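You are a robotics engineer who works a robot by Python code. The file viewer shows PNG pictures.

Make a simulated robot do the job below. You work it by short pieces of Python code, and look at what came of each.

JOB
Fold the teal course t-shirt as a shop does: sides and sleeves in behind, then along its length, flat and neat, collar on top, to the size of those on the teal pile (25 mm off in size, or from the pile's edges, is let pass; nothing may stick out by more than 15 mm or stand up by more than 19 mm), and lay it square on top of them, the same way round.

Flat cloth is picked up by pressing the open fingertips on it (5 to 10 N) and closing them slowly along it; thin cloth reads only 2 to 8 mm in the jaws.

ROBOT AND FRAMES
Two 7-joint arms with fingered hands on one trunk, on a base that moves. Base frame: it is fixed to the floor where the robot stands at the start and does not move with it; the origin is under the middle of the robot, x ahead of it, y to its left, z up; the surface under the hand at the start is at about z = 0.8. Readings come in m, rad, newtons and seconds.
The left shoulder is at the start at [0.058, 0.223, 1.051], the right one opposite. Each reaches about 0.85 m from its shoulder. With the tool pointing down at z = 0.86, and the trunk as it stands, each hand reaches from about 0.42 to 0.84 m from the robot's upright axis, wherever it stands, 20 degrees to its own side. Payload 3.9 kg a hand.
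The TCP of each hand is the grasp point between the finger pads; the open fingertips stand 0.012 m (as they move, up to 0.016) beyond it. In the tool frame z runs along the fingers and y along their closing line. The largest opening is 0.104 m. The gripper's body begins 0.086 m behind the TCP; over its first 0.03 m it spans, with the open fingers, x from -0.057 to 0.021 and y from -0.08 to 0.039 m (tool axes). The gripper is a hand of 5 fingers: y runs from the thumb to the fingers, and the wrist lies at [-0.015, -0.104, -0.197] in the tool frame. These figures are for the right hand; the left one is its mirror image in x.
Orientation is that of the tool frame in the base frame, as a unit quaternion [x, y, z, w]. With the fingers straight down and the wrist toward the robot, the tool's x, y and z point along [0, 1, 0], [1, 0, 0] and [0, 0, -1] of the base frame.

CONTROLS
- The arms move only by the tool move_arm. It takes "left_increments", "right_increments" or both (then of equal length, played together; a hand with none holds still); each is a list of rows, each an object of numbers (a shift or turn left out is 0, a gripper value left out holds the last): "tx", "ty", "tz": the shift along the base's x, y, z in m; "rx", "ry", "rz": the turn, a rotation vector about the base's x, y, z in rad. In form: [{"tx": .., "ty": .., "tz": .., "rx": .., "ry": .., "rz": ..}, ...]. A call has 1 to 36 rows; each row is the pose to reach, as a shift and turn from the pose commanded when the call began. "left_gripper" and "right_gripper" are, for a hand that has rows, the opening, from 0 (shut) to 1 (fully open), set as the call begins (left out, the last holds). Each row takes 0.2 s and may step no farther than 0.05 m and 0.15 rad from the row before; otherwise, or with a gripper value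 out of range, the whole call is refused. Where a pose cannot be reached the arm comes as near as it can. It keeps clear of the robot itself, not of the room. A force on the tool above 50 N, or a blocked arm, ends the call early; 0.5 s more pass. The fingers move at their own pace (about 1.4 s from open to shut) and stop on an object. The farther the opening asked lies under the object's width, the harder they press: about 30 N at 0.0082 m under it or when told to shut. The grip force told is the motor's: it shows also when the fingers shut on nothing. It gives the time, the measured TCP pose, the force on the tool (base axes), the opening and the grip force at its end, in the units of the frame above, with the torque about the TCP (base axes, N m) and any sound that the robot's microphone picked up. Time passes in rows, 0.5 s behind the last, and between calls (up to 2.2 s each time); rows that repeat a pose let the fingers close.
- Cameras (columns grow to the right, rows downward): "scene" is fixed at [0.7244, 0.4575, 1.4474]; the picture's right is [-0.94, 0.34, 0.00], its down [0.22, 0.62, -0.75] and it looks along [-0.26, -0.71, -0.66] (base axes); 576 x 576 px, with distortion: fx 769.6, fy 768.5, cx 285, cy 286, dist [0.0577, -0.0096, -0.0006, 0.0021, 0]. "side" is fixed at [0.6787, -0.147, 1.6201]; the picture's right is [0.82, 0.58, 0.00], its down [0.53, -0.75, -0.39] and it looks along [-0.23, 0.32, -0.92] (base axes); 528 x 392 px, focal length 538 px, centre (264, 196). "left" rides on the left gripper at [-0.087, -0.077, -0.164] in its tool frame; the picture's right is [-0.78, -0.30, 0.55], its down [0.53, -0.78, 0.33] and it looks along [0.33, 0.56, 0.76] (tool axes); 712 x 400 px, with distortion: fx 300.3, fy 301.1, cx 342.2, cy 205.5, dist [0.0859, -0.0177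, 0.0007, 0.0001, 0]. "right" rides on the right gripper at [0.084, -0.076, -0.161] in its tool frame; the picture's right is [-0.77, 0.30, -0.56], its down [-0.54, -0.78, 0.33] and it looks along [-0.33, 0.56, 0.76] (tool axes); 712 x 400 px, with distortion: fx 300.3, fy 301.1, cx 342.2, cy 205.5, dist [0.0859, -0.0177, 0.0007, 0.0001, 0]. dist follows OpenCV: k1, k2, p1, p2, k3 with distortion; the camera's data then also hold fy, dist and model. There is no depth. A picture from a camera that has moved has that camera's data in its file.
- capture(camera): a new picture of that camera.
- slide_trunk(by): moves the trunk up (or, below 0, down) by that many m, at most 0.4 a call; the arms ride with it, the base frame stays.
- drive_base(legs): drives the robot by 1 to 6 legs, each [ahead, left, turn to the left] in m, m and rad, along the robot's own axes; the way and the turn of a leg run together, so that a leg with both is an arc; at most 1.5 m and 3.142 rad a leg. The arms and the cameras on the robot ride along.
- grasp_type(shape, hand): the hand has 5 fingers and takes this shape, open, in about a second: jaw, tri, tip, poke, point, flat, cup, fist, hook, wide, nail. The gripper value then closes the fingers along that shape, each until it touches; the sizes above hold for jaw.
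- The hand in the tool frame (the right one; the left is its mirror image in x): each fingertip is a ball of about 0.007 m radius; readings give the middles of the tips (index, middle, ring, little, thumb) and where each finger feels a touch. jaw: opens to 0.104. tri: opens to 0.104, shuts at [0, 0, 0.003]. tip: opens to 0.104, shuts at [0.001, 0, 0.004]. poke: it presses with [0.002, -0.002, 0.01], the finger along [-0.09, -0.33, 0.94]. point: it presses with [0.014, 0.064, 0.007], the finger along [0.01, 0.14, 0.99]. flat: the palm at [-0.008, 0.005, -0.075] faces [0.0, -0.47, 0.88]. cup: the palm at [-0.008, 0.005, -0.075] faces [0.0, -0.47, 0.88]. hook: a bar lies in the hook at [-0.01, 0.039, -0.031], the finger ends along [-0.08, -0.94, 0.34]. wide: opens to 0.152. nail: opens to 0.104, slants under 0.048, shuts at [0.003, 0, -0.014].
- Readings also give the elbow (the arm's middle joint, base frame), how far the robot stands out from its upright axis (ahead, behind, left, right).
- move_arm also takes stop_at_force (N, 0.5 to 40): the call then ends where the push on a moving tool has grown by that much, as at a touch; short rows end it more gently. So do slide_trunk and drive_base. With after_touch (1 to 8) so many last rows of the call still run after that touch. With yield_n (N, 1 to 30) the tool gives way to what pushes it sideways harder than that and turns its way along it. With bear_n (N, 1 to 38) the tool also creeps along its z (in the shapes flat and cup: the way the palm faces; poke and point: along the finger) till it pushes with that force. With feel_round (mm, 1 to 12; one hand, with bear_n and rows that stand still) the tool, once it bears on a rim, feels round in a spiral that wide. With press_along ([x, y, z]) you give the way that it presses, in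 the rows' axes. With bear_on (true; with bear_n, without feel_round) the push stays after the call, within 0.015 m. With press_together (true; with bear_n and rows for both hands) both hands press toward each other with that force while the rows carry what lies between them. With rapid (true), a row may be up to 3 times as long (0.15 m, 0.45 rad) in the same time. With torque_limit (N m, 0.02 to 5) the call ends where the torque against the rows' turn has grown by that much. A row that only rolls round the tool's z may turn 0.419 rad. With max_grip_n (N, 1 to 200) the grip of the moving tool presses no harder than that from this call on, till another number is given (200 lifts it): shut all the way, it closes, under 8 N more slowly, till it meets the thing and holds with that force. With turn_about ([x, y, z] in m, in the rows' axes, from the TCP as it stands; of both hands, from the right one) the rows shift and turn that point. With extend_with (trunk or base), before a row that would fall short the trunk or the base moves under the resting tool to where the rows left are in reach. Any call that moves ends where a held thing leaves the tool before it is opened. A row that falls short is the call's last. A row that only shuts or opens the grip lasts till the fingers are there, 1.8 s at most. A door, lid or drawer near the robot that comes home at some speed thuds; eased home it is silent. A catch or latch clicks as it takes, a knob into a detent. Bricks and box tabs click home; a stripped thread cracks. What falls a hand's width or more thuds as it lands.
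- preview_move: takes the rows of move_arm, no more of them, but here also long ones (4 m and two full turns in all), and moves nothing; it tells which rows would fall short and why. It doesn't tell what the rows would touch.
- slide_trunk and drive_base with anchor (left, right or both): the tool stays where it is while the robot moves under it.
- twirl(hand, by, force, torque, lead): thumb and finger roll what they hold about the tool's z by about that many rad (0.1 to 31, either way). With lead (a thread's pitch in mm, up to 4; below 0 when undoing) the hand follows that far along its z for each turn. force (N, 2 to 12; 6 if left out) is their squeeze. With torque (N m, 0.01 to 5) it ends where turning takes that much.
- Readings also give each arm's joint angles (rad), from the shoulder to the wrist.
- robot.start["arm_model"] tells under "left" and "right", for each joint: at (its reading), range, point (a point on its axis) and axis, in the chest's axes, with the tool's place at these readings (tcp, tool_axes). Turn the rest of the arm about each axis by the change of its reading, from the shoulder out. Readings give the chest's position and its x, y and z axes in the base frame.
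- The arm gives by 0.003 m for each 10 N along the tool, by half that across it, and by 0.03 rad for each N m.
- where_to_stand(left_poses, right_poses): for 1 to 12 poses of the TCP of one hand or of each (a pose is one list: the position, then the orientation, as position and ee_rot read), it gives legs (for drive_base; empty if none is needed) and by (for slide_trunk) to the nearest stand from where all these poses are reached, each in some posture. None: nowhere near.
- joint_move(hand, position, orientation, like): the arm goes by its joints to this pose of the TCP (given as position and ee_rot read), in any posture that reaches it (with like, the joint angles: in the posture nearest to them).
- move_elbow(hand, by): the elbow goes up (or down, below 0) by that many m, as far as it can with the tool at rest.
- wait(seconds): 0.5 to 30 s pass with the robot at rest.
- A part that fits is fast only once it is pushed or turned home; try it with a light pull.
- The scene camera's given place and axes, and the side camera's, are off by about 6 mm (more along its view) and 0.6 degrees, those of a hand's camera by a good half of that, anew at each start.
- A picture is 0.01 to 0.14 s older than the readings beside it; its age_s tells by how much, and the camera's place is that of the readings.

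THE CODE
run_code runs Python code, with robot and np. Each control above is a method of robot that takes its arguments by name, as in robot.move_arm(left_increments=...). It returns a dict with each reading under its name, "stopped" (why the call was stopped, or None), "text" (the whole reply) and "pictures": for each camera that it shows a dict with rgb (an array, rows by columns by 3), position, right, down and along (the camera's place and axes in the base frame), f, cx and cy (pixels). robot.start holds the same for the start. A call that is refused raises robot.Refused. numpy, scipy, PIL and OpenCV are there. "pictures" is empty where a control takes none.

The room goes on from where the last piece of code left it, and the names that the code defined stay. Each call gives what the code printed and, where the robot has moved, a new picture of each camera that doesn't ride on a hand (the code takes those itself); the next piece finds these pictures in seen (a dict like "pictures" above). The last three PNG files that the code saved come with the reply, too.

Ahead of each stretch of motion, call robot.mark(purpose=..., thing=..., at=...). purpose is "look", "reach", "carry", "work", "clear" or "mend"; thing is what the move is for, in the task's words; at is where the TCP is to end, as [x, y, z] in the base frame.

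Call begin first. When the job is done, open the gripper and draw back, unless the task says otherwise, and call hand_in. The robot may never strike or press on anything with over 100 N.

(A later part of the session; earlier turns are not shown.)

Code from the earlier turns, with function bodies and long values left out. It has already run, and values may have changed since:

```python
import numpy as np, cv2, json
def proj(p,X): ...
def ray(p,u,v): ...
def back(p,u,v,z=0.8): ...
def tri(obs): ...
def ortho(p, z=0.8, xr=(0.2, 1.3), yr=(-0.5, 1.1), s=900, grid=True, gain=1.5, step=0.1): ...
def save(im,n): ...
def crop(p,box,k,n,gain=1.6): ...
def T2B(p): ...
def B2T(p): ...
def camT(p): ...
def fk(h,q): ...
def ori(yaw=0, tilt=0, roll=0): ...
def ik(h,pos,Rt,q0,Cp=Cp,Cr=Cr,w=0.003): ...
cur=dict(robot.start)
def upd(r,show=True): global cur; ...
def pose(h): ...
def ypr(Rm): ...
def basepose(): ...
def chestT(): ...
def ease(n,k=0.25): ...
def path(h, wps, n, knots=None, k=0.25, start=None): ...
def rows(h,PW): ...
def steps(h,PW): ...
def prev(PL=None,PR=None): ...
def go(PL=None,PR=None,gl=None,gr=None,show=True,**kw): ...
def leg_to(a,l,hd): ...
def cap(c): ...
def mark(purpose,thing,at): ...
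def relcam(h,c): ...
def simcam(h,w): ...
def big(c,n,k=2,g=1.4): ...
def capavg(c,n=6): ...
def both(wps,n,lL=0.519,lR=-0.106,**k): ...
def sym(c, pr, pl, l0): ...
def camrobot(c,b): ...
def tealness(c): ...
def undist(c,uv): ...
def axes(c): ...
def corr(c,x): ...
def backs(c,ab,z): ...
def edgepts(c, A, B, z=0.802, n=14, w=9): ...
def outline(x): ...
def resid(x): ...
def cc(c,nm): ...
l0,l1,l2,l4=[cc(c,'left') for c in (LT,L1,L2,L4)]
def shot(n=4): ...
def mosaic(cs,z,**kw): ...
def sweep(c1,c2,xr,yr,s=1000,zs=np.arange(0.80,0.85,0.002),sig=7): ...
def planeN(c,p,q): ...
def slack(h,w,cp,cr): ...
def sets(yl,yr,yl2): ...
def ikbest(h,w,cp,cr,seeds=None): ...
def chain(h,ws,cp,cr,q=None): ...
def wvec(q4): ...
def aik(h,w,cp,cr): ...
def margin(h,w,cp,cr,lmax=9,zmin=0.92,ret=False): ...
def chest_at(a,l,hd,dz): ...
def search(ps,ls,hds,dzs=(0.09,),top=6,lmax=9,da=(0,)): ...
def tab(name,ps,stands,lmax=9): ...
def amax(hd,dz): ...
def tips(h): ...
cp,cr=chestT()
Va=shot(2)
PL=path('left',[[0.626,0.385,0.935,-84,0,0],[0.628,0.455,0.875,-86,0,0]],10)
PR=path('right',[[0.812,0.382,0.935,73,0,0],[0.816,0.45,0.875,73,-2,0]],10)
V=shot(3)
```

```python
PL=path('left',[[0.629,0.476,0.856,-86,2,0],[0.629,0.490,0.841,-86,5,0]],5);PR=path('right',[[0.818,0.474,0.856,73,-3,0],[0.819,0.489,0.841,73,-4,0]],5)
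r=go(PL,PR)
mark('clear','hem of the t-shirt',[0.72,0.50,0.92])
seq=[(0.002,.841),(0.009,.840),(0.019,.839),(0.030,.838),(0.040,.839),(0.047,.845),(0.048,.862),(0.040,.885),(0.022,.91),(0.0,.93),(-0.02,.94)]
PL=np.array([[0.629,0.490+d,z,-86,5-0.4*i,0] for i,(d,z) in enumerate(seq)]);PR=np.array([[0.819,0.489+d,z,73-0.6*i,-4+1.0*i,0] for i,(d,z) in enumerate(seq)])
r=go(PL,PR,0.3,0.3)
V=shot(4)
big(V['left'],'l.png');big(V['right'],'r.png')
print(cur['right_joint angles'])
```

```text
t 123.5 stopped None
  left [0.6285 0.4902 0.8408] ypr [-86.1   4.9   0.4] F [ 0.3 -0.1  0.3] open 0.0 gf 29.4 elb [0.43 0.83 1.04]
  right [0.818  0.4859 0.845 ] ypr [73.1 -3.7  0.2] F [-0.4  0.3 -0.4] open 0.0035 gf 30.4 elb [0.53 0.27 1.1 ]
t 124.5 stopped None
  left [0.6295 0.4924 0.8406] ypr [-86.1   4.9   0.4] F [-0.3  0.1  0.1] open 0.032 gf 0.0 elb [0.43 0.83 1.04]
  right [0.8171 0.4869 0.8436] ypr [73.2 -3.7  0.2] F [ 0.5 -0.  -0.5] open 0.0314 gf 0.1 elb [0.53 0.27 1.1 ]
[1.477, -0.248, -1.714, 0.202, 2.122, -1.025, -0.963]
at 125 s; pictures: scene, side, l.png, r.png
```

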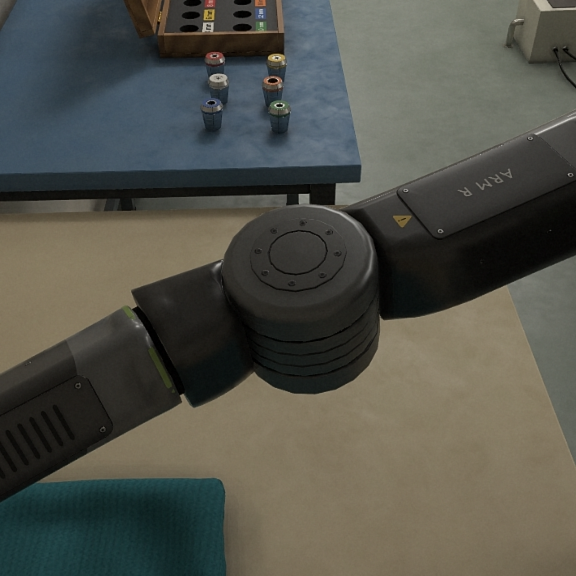

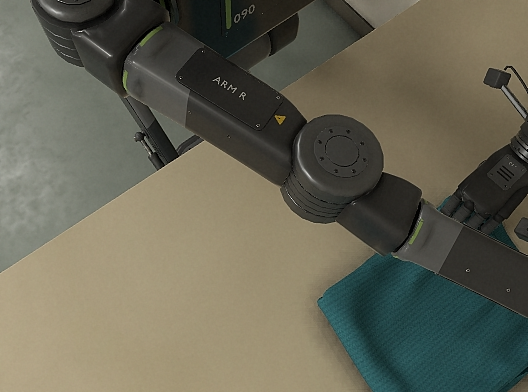

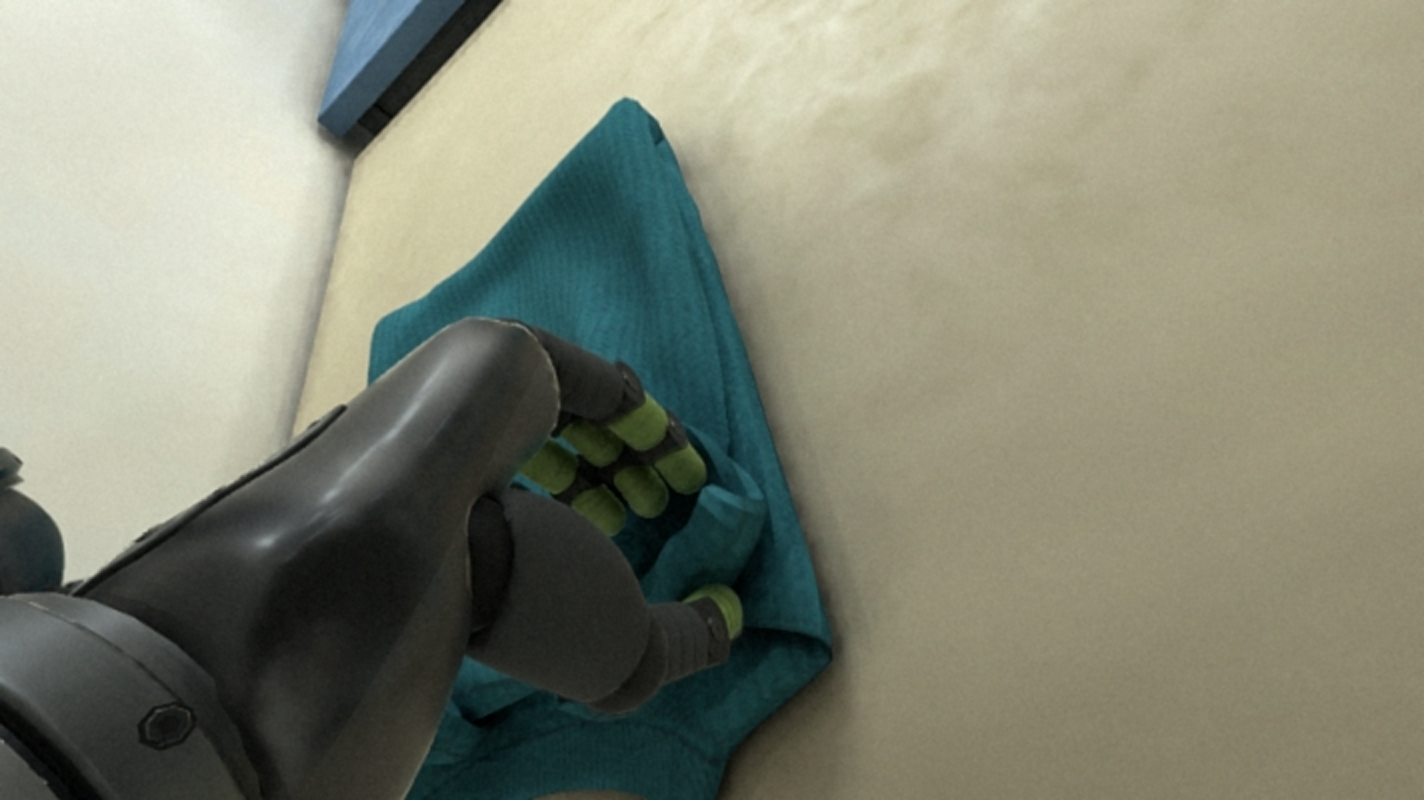

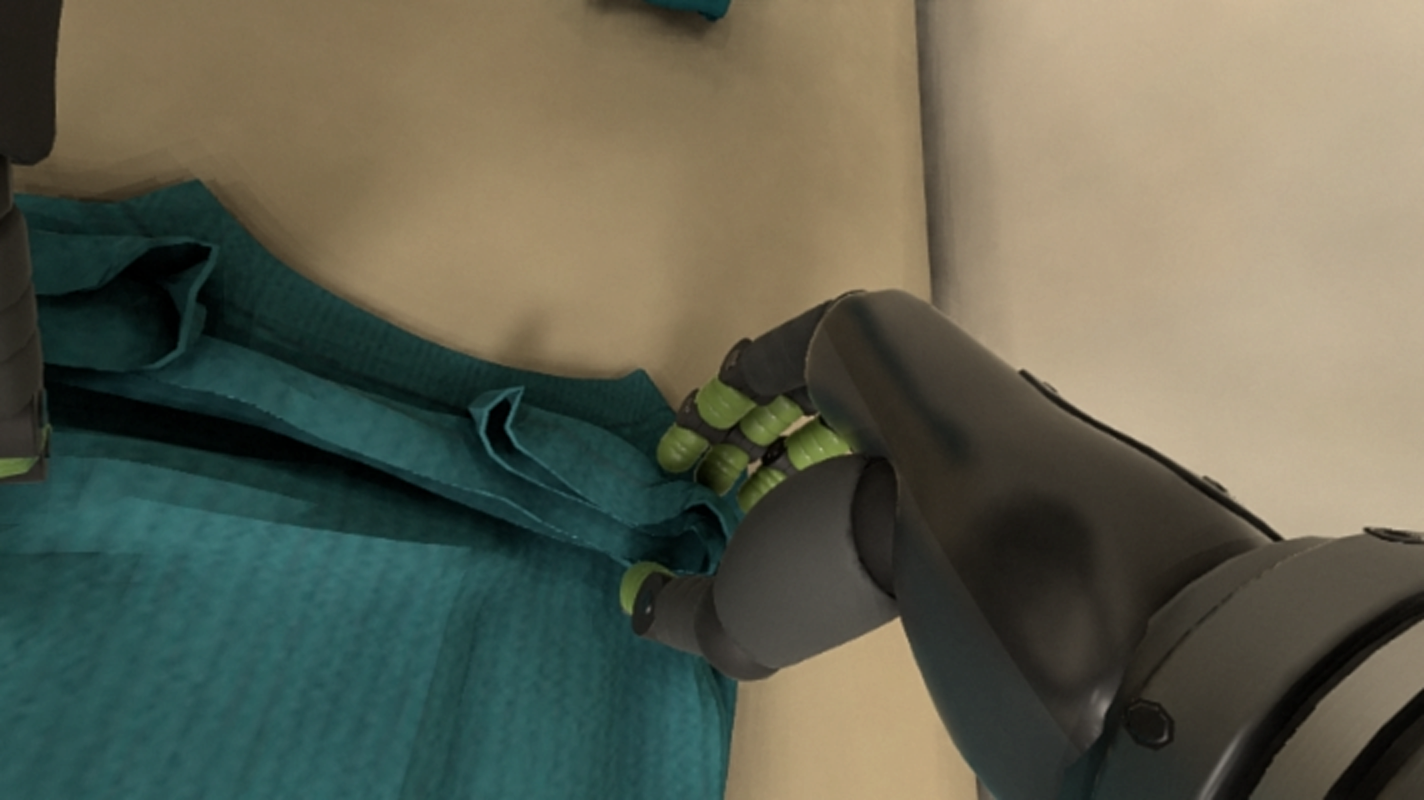

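```python
print(cur['text'][-400:])
mark('work','hem of the t-shirt (smooth its edge flat)',[0.72,0.55,0.84])
seq=[(0.008,.8405),(0.019,.840),(0.031,.839),(0.043,.838),(0.054,.838),(0.062,.840),(0.066,.850),(0.064,.868),(0.054,.89),(0.036,.912),(0.015,.93),(-0.005,.94)]
tl=[0,4,8,12,15,17,18,18,18,16,14,12]
PL=np.array([[0.629,0.492+d,z,-86,3,0] for d,z in seq]);PR=np.array([[0.816,0.487+d*1.08,z+0.003,73-0.7*i,tl[i],0] for i,(d,z) in enumerate(seq)])
r=prev(PL,PR)
if 'every row is in reach' in r['text']:
    r=go(PL,PR)
    V=shot(4)
    big(V['left'],'l.png');big(V['right'],'r.png')
```

```text
m and 0.0 rad)
left joints allow a turn about the tool's z of: [2.618, -3.142]
right joints allow a turn about the tool's z of: [0.0, 0.0]
trunk travel left (down, up): [-0.265, 0.127]
robot x, y, heading: [0.2947, 0.3114, -0.278]
stands out: [0.7, 0.39, 0.52, 0.29]
chest position: [0.2875, 0.3139, 1.15]
chest axes: [[0.9611, -0.2694, -0.0612], [0.2698, 0.9629, -0.0015], [0.0593, -0.015, 0.9981]]
left steps (np.float64(0.028), 0.034)
right steps (np.float64(0.029), 0.071)
every row is in reach
left fingertips at the last pose, as now bent (base frame): [[0.734, 0.256, 0.938], [0.751, 0.252, 0.938], [0.767, 0.248, 0.942], [0.782, 0.243, 0.954], [0.751, 0.3, 0.936]]
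right fingertips at the last pose, as now bent (base frame): [[0.933, 0.237, 0.944], [0.946, 0.226, 0.944], [0.958, 0.214, 0.948], [0.968, 0.203, 0.96], [0.906, 0.199, 0.935]]
t 128.1 stopped None
  left [0.6284 0.4871 0.9407] ypr [-85.8   3.1  -0.5] F [-0.3  0.1 -0.1] open 0.0317 gf 0.0 elb [0.44 0.83 1.09]
  right [0.8154 0.4816 0.9432] ypr [65.  11.9 -0.1] F [ 0.2 -0.3  0. ] open 0.0323 gf 0.1 elb [0.55 0.13 1.15]
at 128 s; pictures: scene, side, l.png, r.png
```

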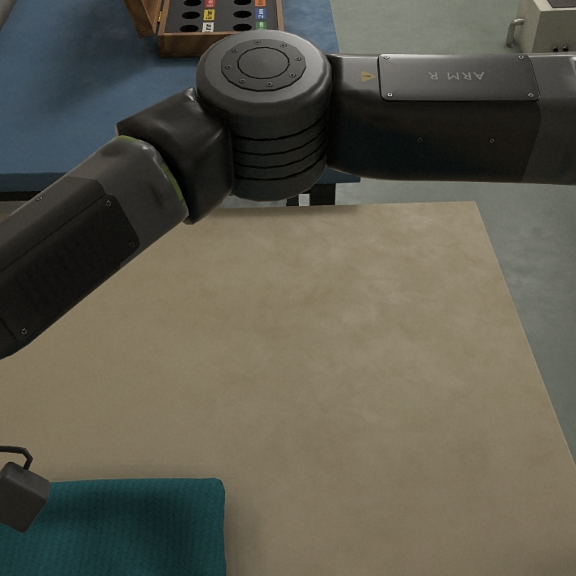

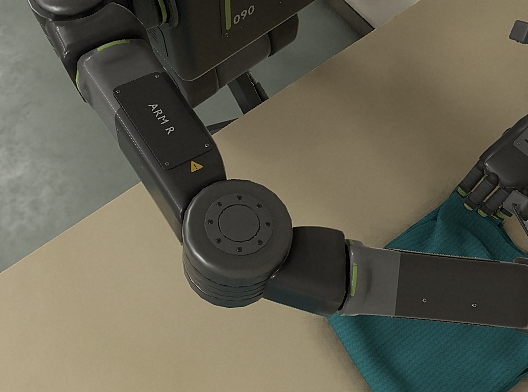

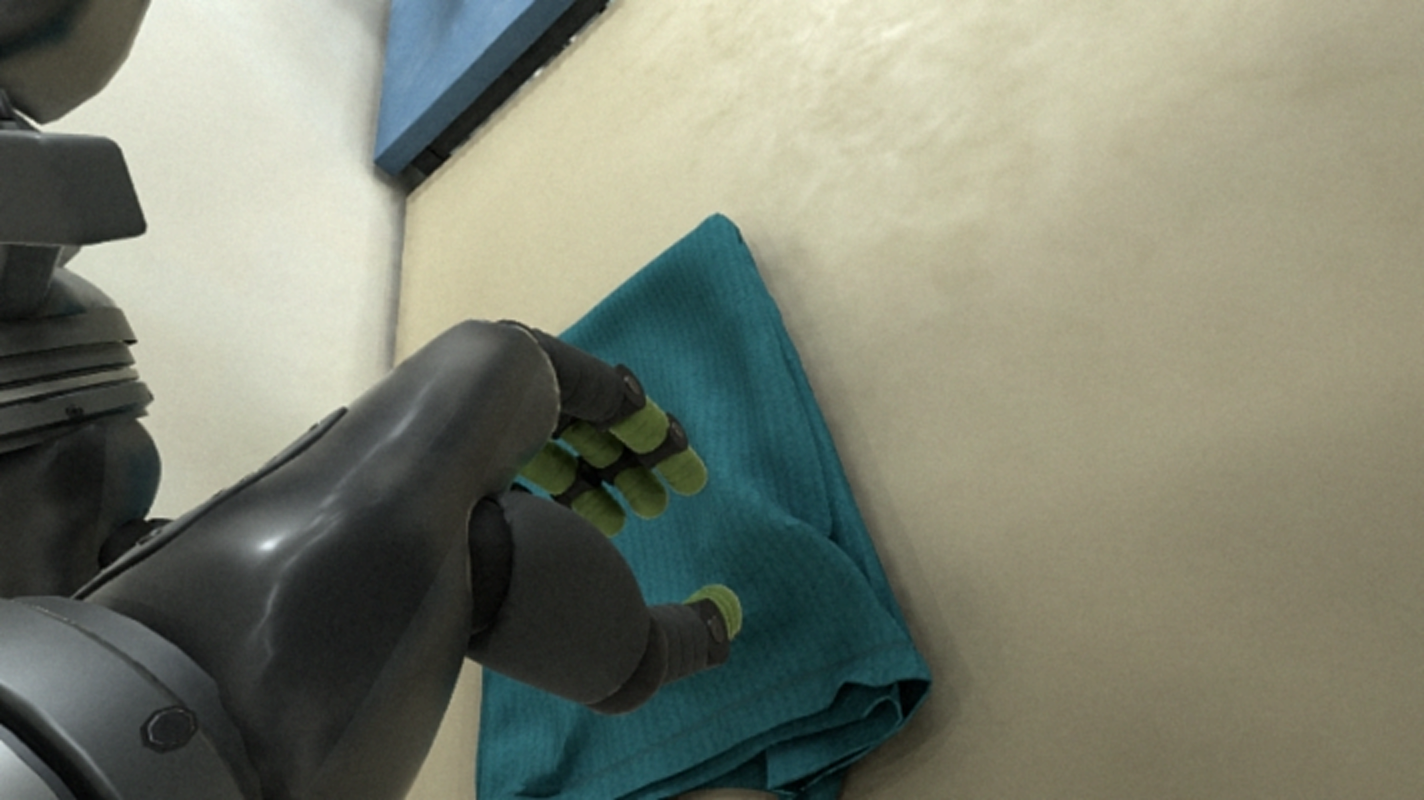

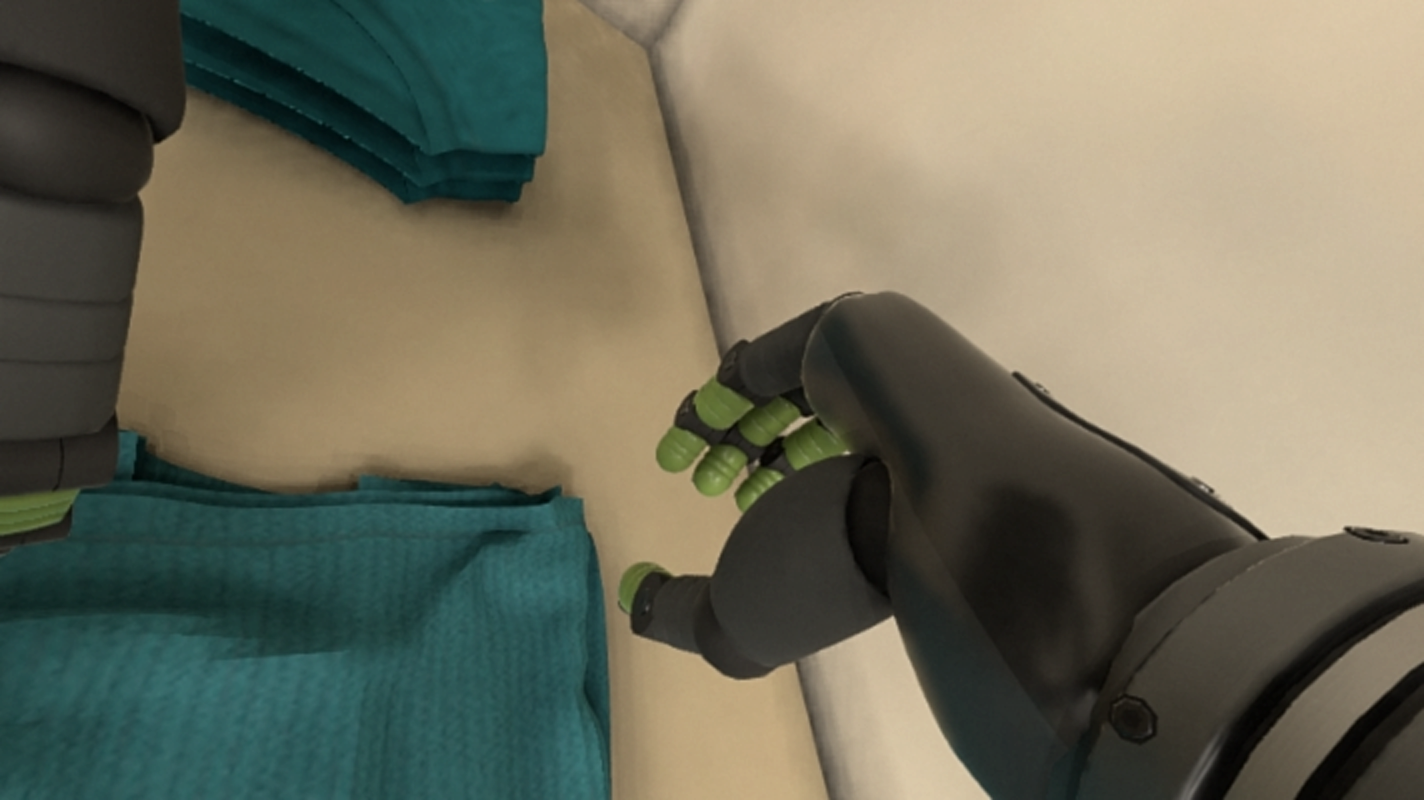

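```python
V=shot(6);Vh=V
k2=dict(xr=(0.55,0.92),yr=(0.16,0.62),s=2000,step=0.02,gain=1.9)
save(np.hstack([mosaic([V['left']],0.825,**k2),mosaic([V['right']],0.825,**k2)]),'o1.png')
crop(V['right'],(80,0,300,120),6,'c1.png',2.2)
rr=V['right']
print('far shoulder',tri([(l0,217,115),(l2,323.5,32),(l4,112.5,142.5),(rr,272,76.5)]))
print('top collar',tri([(l0,227,133),(l2,326,68),(l4,133,168),(rr,216,77)]))
print('bot collar',tri([(l0,241,142),(l2,337,86),(l4,165.5,179),(rr,202.5,101.5)]))
print('bot shoulder',tri([(l0,232,124),(l2,335.5,51),(l4,145.5,154),(rr,258.5,100.5)]))
print('table corner',back(rr,324,23,0.8))
```

```text
far shoulder (array([0.8348162 , 0.77835399, 0.85266213]), [array([-0.2, -0.2]), array([-0.1, -0.1]), array([-0.5,  0.2]), array([-0.4,  1. ])])
top collar (array([0.76882772, 0.7451714 , 0.84038787]), [array([0.4, 1. ]), array([-0.1, -0.1]), array([-1. , -1.4]), array([0.6, 0.5])])
bot collar (array([0.76517555, 0.74006096, 0.80371517]), [array([0.6, 0.5]), array([0.2, 0. ]), array([-1. , -0.4]), array([ 0.4, -0.4])])
bot shoulder (array([0.83367793, 0.77302729, 0.81349185]), [array([-0.1, -0.7]), array([0.2, 0.3]), array([-0.1,  0.7]), array([-0.2,  0. ])])
table corner [1.02887335 1.17198748 0.8       ]
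at 128 s; pictures: o1.png, c1.png
```

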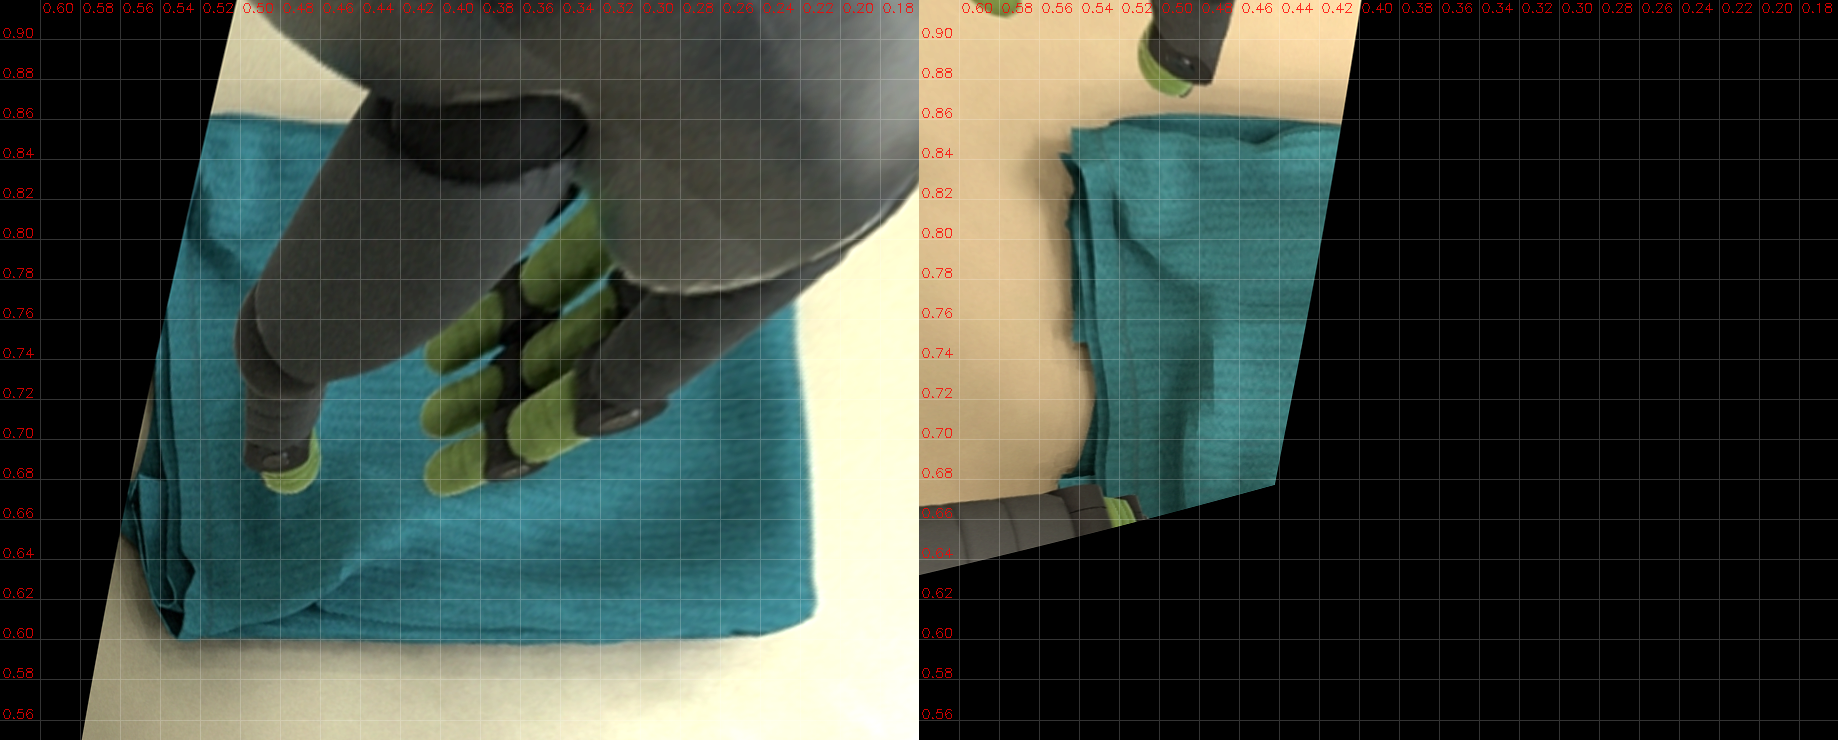

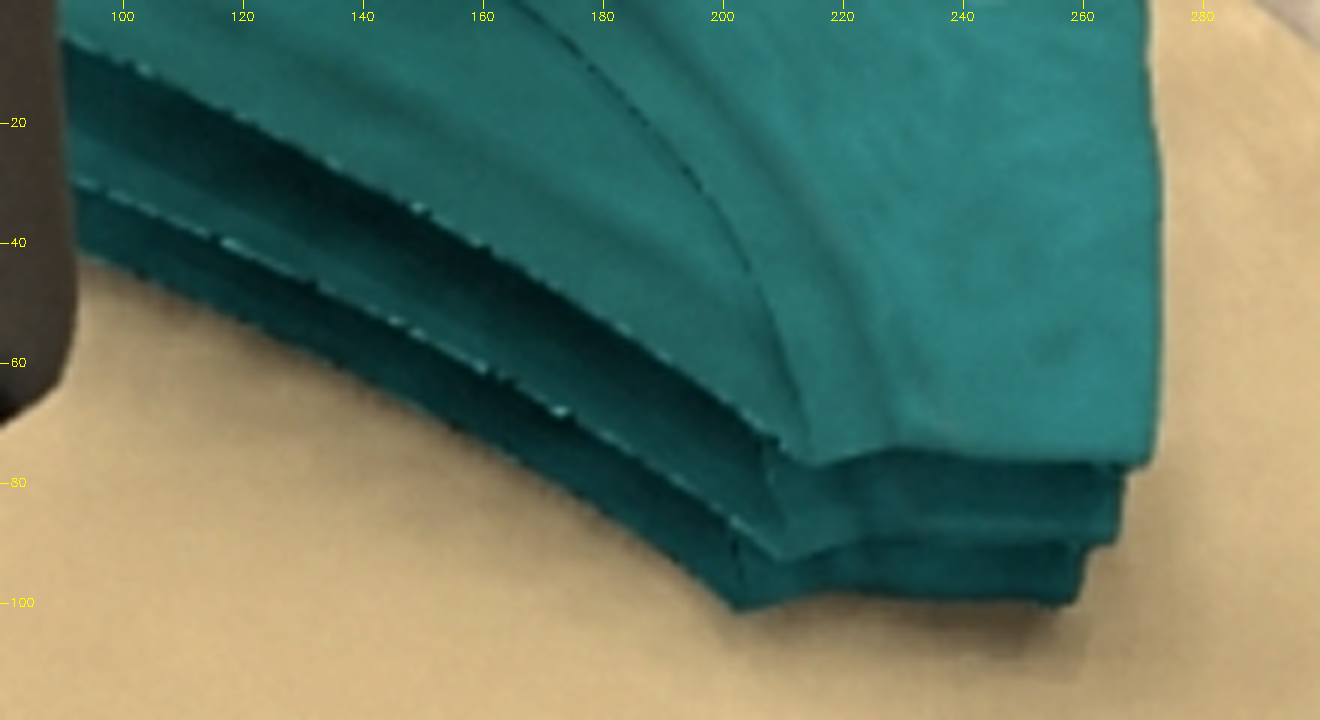

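```python
for yl,tl in [(50,30),(60,30),(50,20),(40,30)]:
    print('pick',yl,tl);search([('left',[0.605,0.19,0.826,yl,tl,0]),('left',[0.625,0.235,0.826,yl,tl,0]),('right',[0.822,0.19,0.826,85,30,0]),('right',[0.822,0.235,0.826,85,30,0])],np.arange(0.15,0.26,0.02),range(-10,25,5),(0.09,),top=4)
for s_ in [(0.19,0.17,0,0.09),(0.19,0.17,5,0.09),(0.188,0.17,10,0.09)]:
    cp,cr=chest_at(*s_)
    print(s_)
    for l,z,tl in [(0.26,0.9,25),(0.33,1.0,20),(0.40,1.1,20),(0.46,1.19,20),(0.46,1.25,25),(0.40,1.25,25),(0.33,1.25,25)]:
        print('  ',l,z,[round(margin(h,w,cp,cr),2) for h,w in [('left',[0.615,l,z,60,tl,0]),('left',[0.615,l,z,72,tl,0]),('right',[0.813,l,z,80,tl,0]),('right',[0.813,l,z,72,tl,0])]])
```

```text
pick 50 30
   0.054 0.09 5 0.19 0.15 [0.06, 0.15, 0.14, 0.05]
   0.021 0.09 5 0.19 0.17 [0.02, 0.12, 0.15, 0.1]
   0.021 0.09 10 0.188 0.15 [0.02, 0.1, 0.25, 0.21]
   0.004 0.09 15 0.178 0.15 [0.0, 0.09, 0.29, 0.26]
pick 60 30
   0.027 0.09 5 0.19 0.15 [0.03, 0.11, 0.14, 0.05]
   -0.014 0.09 5 0.19 0.17 [-0.01, 0.08, 0.15, 0.1]
   -0.027 0.09 10 0.188 0.15 [-0.03, 0.06, 0.25, 0.21]
   -0.049 0.09 10 0.188 0.17 [-0.05, 0.03, 0.26, 0.23]
pick 50 20
   0.119 0.09 10 0.188 0.15 [0.12, 0.22, 0.25, 0.21]
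   0.101 0.09 5 0.19 0.17 [0.13, 0.23, 0.15, 0.1]
   0.098 0.09 10 0.188 0.17 [0.1, 0.18, 0.26, 0.23]
   0.095 0.09 15 0.178 0.15 [0.1, 0.18, 0.29, 0.26]
pick 40 30
   0.072 0.09 10 0.188 0.15 [0.07, 0.16, 0.25, 0.21]
   0.065 0.09 15 0.178 0.15 [0.06, 0.15, 0.29, 0.26]
   0.06 0.09 5 0.19 0.17 [0.06, 0.16, 0.15, 0.1]
   0.054 0.09 5 0.19 0.15 [0.1, 0.18, 0.14, 0.05]
(0.19, 0.17, 0, 0.09)
   0.26 0.9 [np.float64(0.14), np.float64(0.12), np.float64(0.25), np.float64(0.36)]
   0.33 1.0 [np.float64(0.29), np.float64(0.26), np.float64(0.14), np.float64(0.27)]
   0.4 1.1 [np.float64(0.26), np.float64(0.23), np.float64(-1.03), np.float64(-1.01)]
   0.46 1.19 [np.float64(0.18), np.float64(0.16), np.float64(-1.08), np.float64(-1.06)]
   0.46 1.25 [np.float64(0.12), np.float64(0.11), np.float64(-1.08), np.float64(-1.06)]
   0.4 1.25 [np.float64(0.14), np.float64(0.12), np.float64(-1.06), np.float64(-1.04)]
   0.33 1.25 [np.float64(0.14), np.float64(0.11), np.float64(-1.03), np.float64(-1.01)]
(0.19, 0.17, 5, 0.09)
   0.26 0.9 [np.float64(0.19), np.float64(0.13), np.float64(0.34), np.float64(0.43)]
   0.33 1.0 [np.float64(0.31), np.float64(0.28), np.float64(0.27), np.float64(0.36)]
   0.4 1.1 [np.float64(0.29), np.float64(0.26), np.float64(-1.01), np.float64(0.15)]
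   0.46 1.19 [np.float64(0.23), np.float64(0.21), np.float64(-1.06), np.float64(-1.04)]
   0.46 1.25 [np.float64(0.18), np.float64(0.16), np.float64(-1.06), np.float64(-1.05)]
   0.4 1.25 [np.float64(0.17), np.float64(0.15), np.float64(-1.04), np.float64(-1.02)]
   0.33 1.25 [np.float64(0.17), np.float64(0.15), np.float64(-1.01), np.float64(0.15)]
(0.188, 0.17, 10, 0.09)
   0.26 0.9 [np.float64(0.13), np.float64(0.09), np.float64(0.41), np.float64(0.49)]
   0.33 1.0 [np.float64(0.33), np.float64(0.28), np.float64(0.35), np.float64(0.43)]
   0.4 1.1 [np.float64(0.35), np.float64(0.29), np.float64(0.14), np.float64(0.26)]
   0.46 1.19 [np.float64(0.28), np.float64(0.26), np.float64(-1.04), np.float64(-1.03)]
   0.46 1.25 [np.float64(0.22), np.float64(0.2), np.float64(-1.05), np.float64(-1.03)]
   0.4 1.25 [np.float64(0.21), np.float64(0.18), np.float64(-1.02), np.float64(-1.0)]
   0.33 1.25 [np.float64(0.19), np.float64(0.18), np.float64(0.11), np.float64(0.26)]
at 128 s; pictures: none, as the robot has not moved
```

```python
for tr in (40,45):
  print('pick',tr);search([('left',[0.625,0.185,0.83,-88,-42,0]),('left',[0.625,0.255,0.83,-88,-42,0]),('right',[0.822,0.185,0.83,85,tr,0]),('right',[0.822,0.255,0.83,85,tr,0])],np.arange(0.17,0.42,0.04),range(-5,35,5),(0.03,0.06,0.09),top=6)
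for yl,tl,yr,tr in [(-90,-30,80,10),(-80,-30,78,15),(-90,-20,80,10),(-90,-40,80,20)]:
    print('end',yl,tl,yr,tr);search([('left',[0.615,1.075,0.895,yl,tl,0]),('right',[0.825,1.06,0.895,yr,tr,0])],np.arange(0.66,0.83,0.04),range(15,60,5),(0.06,0.09),lmax=1.09,top=3)
for yl,tl,yr,tr in [(-90,-25,80,25),(-90,-35,80,35)]:
    print('touch',yl,tl,yr,tr);search([('left',[0.59,0.76,1.22,yl,tl,0]),('right',[0.795,0.745,1.22,yr,tr,0])],np.arange(0.42,0.83,0.04),range(15,60,5),(0.06,0.09,0.13),lmax=1.09,top=4)
```

```text
pick 40
   0.275 0.06 10 0.188 0.17 [0.31, 0.51, 0.28, 0.29]
   0.268 0.03 5 0.19 0.21 [0.32, 0.52, 0.27, 0.3]
   0.268 0.03 10 0.18 0.17 [0.32, 0.5, 0.27, 0.3]
   0.255 0.03 5 0.19 0.17 [0.44, 0.61, 0.25, 0.29]
   0.236 0.03 0 0.19 0.25 [0.31, 0.51, 0.24, 0.25]
   0.229 0.03 0 0.19 0.21 [0.43, 0.61, 0.25, 0.23]
pick 45
   0.312 0.03 10 0.18 0.17 [0.32, 0.5, 0.31, 0.33]
   0.292 0.03 5 0.19 0.21 [0.32, 0.52, 0.29, 0.31]
   0.283 0.03 5 0.19 0.17 [0.44, 0.61, 0.31, 0.28]
   0.266 0.06 10 0.188 0.17 [0.31, 0.51, 0.3, 0.27]
   0.203 0.03 0 0.19 0.21 [0.43, 0.61, 0.22, 0.2]
   0.202 0.03 0 0.19 0.25 [0.31, 0.51, 0.2, 0.22]
end -90 -30 80 10
   0.114 0.09 35 0.141 0.78 [0.11, 0.2]
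   0.113 0.06 35 0.141 0.74 [0.11, 0.14]
   0.1 0.06 40 0.134 0.74 [0.1, 0.23]
end -80 -30 78 15
   0.135 0.06 35 0.141 0.74 [0.14, 0.23]
   0.133 0.09 35 0.141 0.74 [0.2, 0.13]
   0.113 0.09 35 0.141 0.78 [0.11, 0.27]
end -90 -20 80 10
   0.116 0.06 35 0.141 0.74 [0.12, 0.14]
   0.105 0.09 35 0.141 0.78 [0.1, 0.2]
   0.069 0.06 40 0.134 0.78 [0.07, 0.33]
end -90 -40 80 20
   0.164 0.06 35 0.141 0.74 [0.16, 0.25]
   0.157 0.09 35 0.141 0.74 [0.2, 0.16]
   0.122 0.09 35 0.141 0.78 [0.12, 0.28]
touch -90 -25 80 25
   0.437 0.13 15 0.178 0.7 [0.44, 0.45]
   0.43 0.13 15 0.178 0.66 [0.45, 0.43]
   0.418 0.13 20 0.168 0.62 [0.42, 0.43]
   0.398 0.13 20 0.168 0.66 [0.4, 0.46]
touch -90 -35 80 35
   0.417 0.13 15 0.178 0.62 [0.42, 0.46]
   0.412 0.13 15 0.178 0.58 [0.41, 0.42]
   0.409 0.13 15 0.178 0.66 [0.41, 0.48]
   0.399 0.13 20 0.168 0.58 [0.4, 0.45]
at 128 s; pictures: none, as the robot has not moved
```

```python
ps=[('left',[0.625,0.2,0.835,-88,-42,0]),('left',[0.625,0.222,0.825,-88,-42,0]),('right',[0.822,0.2,0.835,86,45,0]),('right',[0.822,0.225,0.825,86,45,0]),('left',[0.62,0.28,1.05,-88,-32,0]),('right',[0.817,0.28,1.05,84,32,0]),('left',[0.61,0.28,1.16,-88,-30,0]),('right',[0.807,0.28,1.16,82,30,0])]
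tab('pick',ps,[(0.185,0.2,8,0.05),(0.185,0.19,12,0.05),(0.185,0.19,12,0.09),(0.18,0.19,14,0.09),(0.185,0.2,10,0.04)])
mark('reach','fold end of the folded t-shirt',[0.72,0.222,0.825])
r=upd(robot.drive_base(legs=[leg_to(0.184,0.195,10)]),False)
r=upd(robot.slide_trunk(by=-0.04))
print(basepose(),chestT()[0])
V=shot(6)
big(V['left'],'l.png');big(V['right'],'r.png')
```

```text
pick
   (0.185, 0.2, 8, 0.05) [np.float64(0.32), np.float64(0.38), np.float64(0.27), np.float64(0.25), np.float64(0.59), np.float64(0.42), np.float64(0.41), np.float64(0.38)]
   (0.185, 0.19, 12, 0.05) [np.float64(0.25), np.float64(0.32), np.float64(0.31), np.float64(0.32), np.float64(0.54), np.float64(0.46), np.float64(0.4), np.float64(0.43)]
   (0.185, 0.19, 12, 0.09) [np.float64(0.23), np.float64(0.3), np.float64(0.19), np.float64(0.15), np.float64(0.55), np.float64(0.43), np.float64(0.48), np.float64(0.43)]
   (0.18, 0.19, 14, 0.09) [np.float64(0.17), np.float64(0.24), np.float64(0.2), np.float64(0.17), np.float64(0.5), np.float64(0.44), np.float64(0.45), np.float64(0.44)]
   (0.185, 0.2, 10, 0.04) [np.float64(0.27), np.float64(0.34), np.float64(0.3), np.float64(0.32), np.float64(0.55), np.float64(0.45), np.float64(0.39), np.float64(0.41)]
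t 131.2 stopped None
  left [0.6049 0.3582 0.902 ] ypr [-77.3   3.2  -0.4] F [-0.4 -0.2  0. ] open 0.0317 gf 0.0 elb [0.38 0.65 0.98]
  right [0.7902 0.3795 0.9045] ypr [73.5 11.9 -0.2] F [-0.   0.1 -0.6] open 0.0323 gf 0.0 elb [0.58 0.01 1.  ]
[ 0.19130729  0.1937758  10.35261912] [0.18856284 0.19417329 1.1083    ]
at 131 s; pictures: scene, side, l.png, r.png
```

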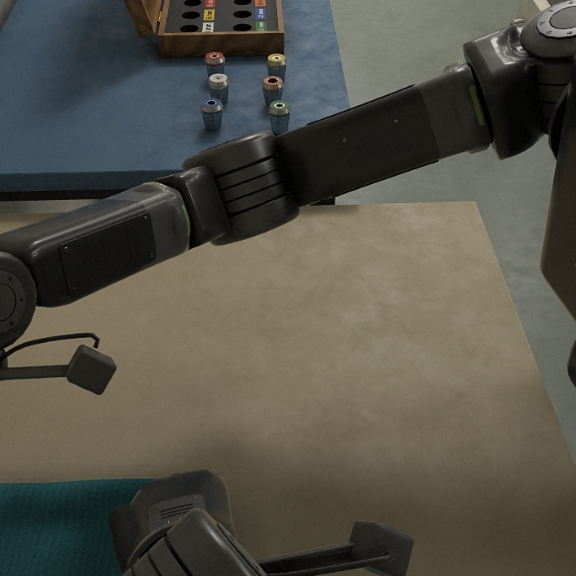

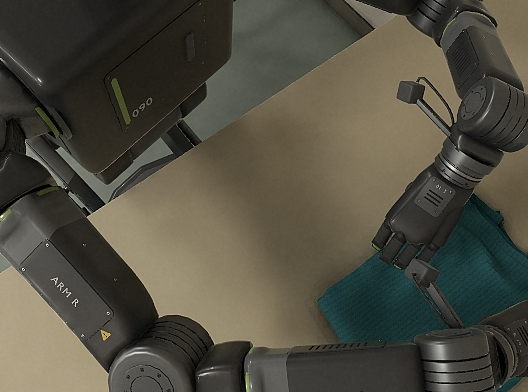

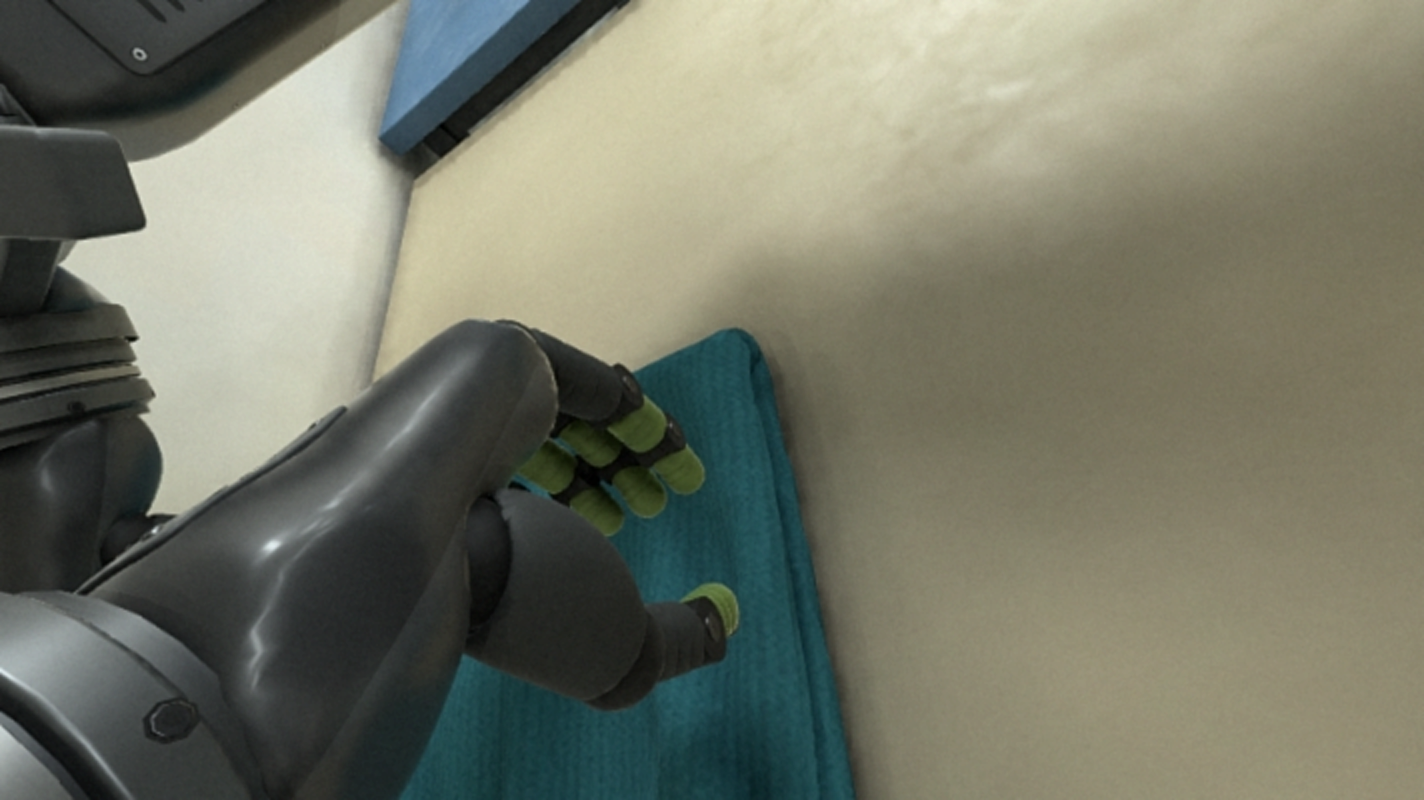

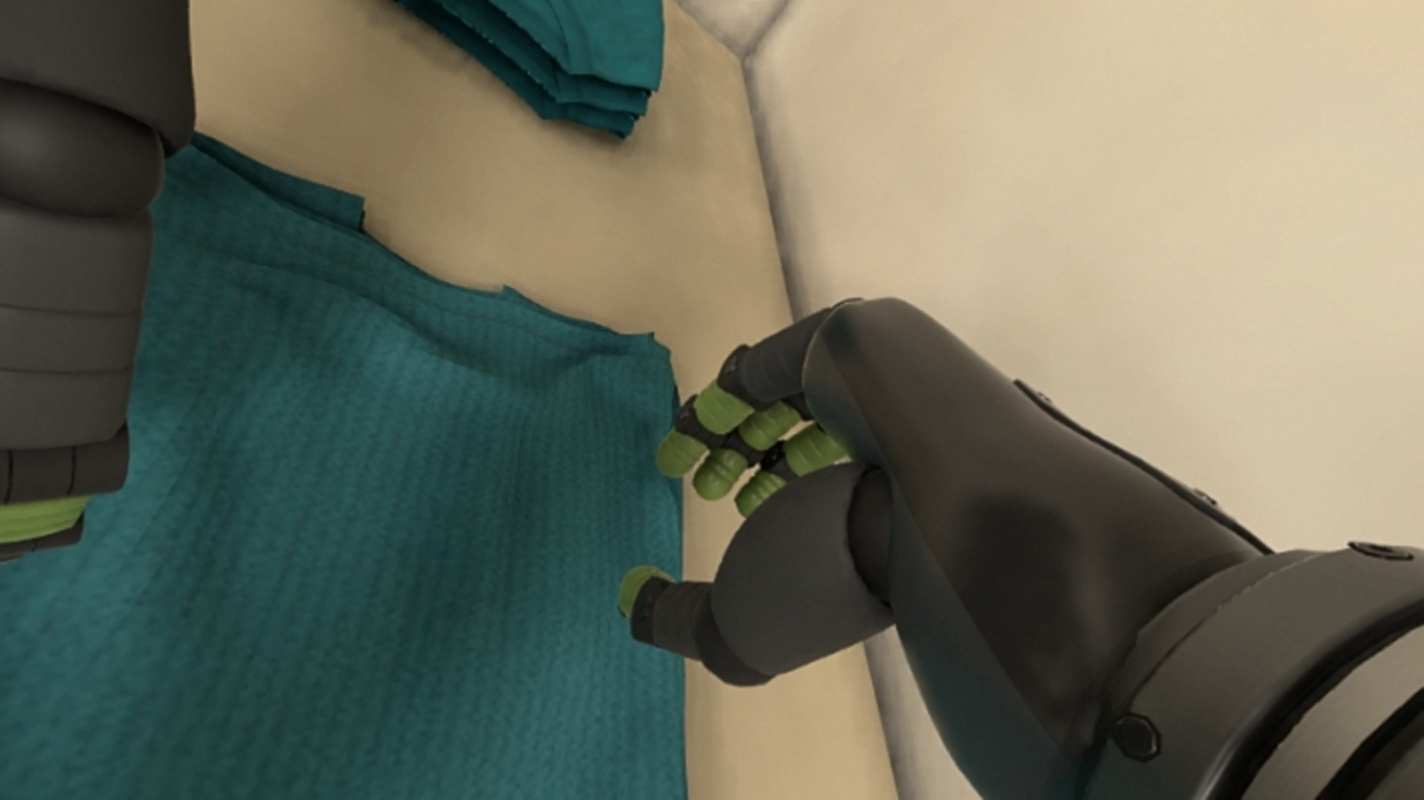

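```python
PL=path('left',[[0.618,0.25,0.895,-84,-20,0],[0.622,0.19,0.86,-88,-42,0]],12)
PR=path('right',[[0.812,0.26,0.897,80,28,0],[0.82,0.19,0.86,86,45,0]],12)
r=prev(PL,PR)
if 'every row is in reach' in r['text']:
    r=go(PL,PR,0.53,0.53)
    V=shot(6)
    big(V['left'],'l.png');big(V['right'],'r.png')
    print(tips('left').round(4),tips('right').round(4))
    save(mosaic([V['side'],V['scene']],0.82,xr=(0.5,0.95),yr=(0.1,0.65),s=2000,step=0.02,gain=2.0),'o1.png')
```

```text
left steps (np.float64(0.019), 0.097)
right steps (np.float64(0.022), 0.078)
every row is in reach
left fingertips at the last pose, as now bent (base frame): [[0.641, -0.017, 0.84], [0.657, -0.022, 0.84], [0.673, -0.029, 0.843], [0.685, -0.042, 0.851], [0.656, 0.014, 0.872]]
right fingertips at the last pose, as now bent (base frame): [[0.842, -0.044, 0.872], [0.857, -0.05, 0.872], [0.872, -0.059, 0.875], [0.884, -0.071, 0.885], [0.835, -0.078, 0.84]]
t 134.7 stopped None
  left [0.6226 0.19   0.8589] ypr [-88.3 -42.1  -0.3] F [-0.3  0.   0.4] open 0.0541 gf 0.2 elb [0.51 0.41 1.07]
  right [0.8211 0.1886 0.8587] ypr [85.9 45.   0. ] F [-0.   0.4 -0.6] open 0.0544 gf 0.0 elb [ 0.52 -0.09  0.92]
[[0.6176 0.1671 0.8328]
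 [0.634  0.1672 0.8326]
 [0.6518 0.1649 0.8358]
 [0.6665 0.156  0.8422]
 [0.6218 0.2187 0.8811]] [[0.817  0.2169 0.8806]
 [0.8342 0.2153 0.8807]
 [0.8507 0.2112 0.8829]
 [0.8656 0.2034 0.8932]
 [0.819  0.1641 0.8305]]
at 135 s; pictures: scene, side, l.png, r.png, o1.png
```

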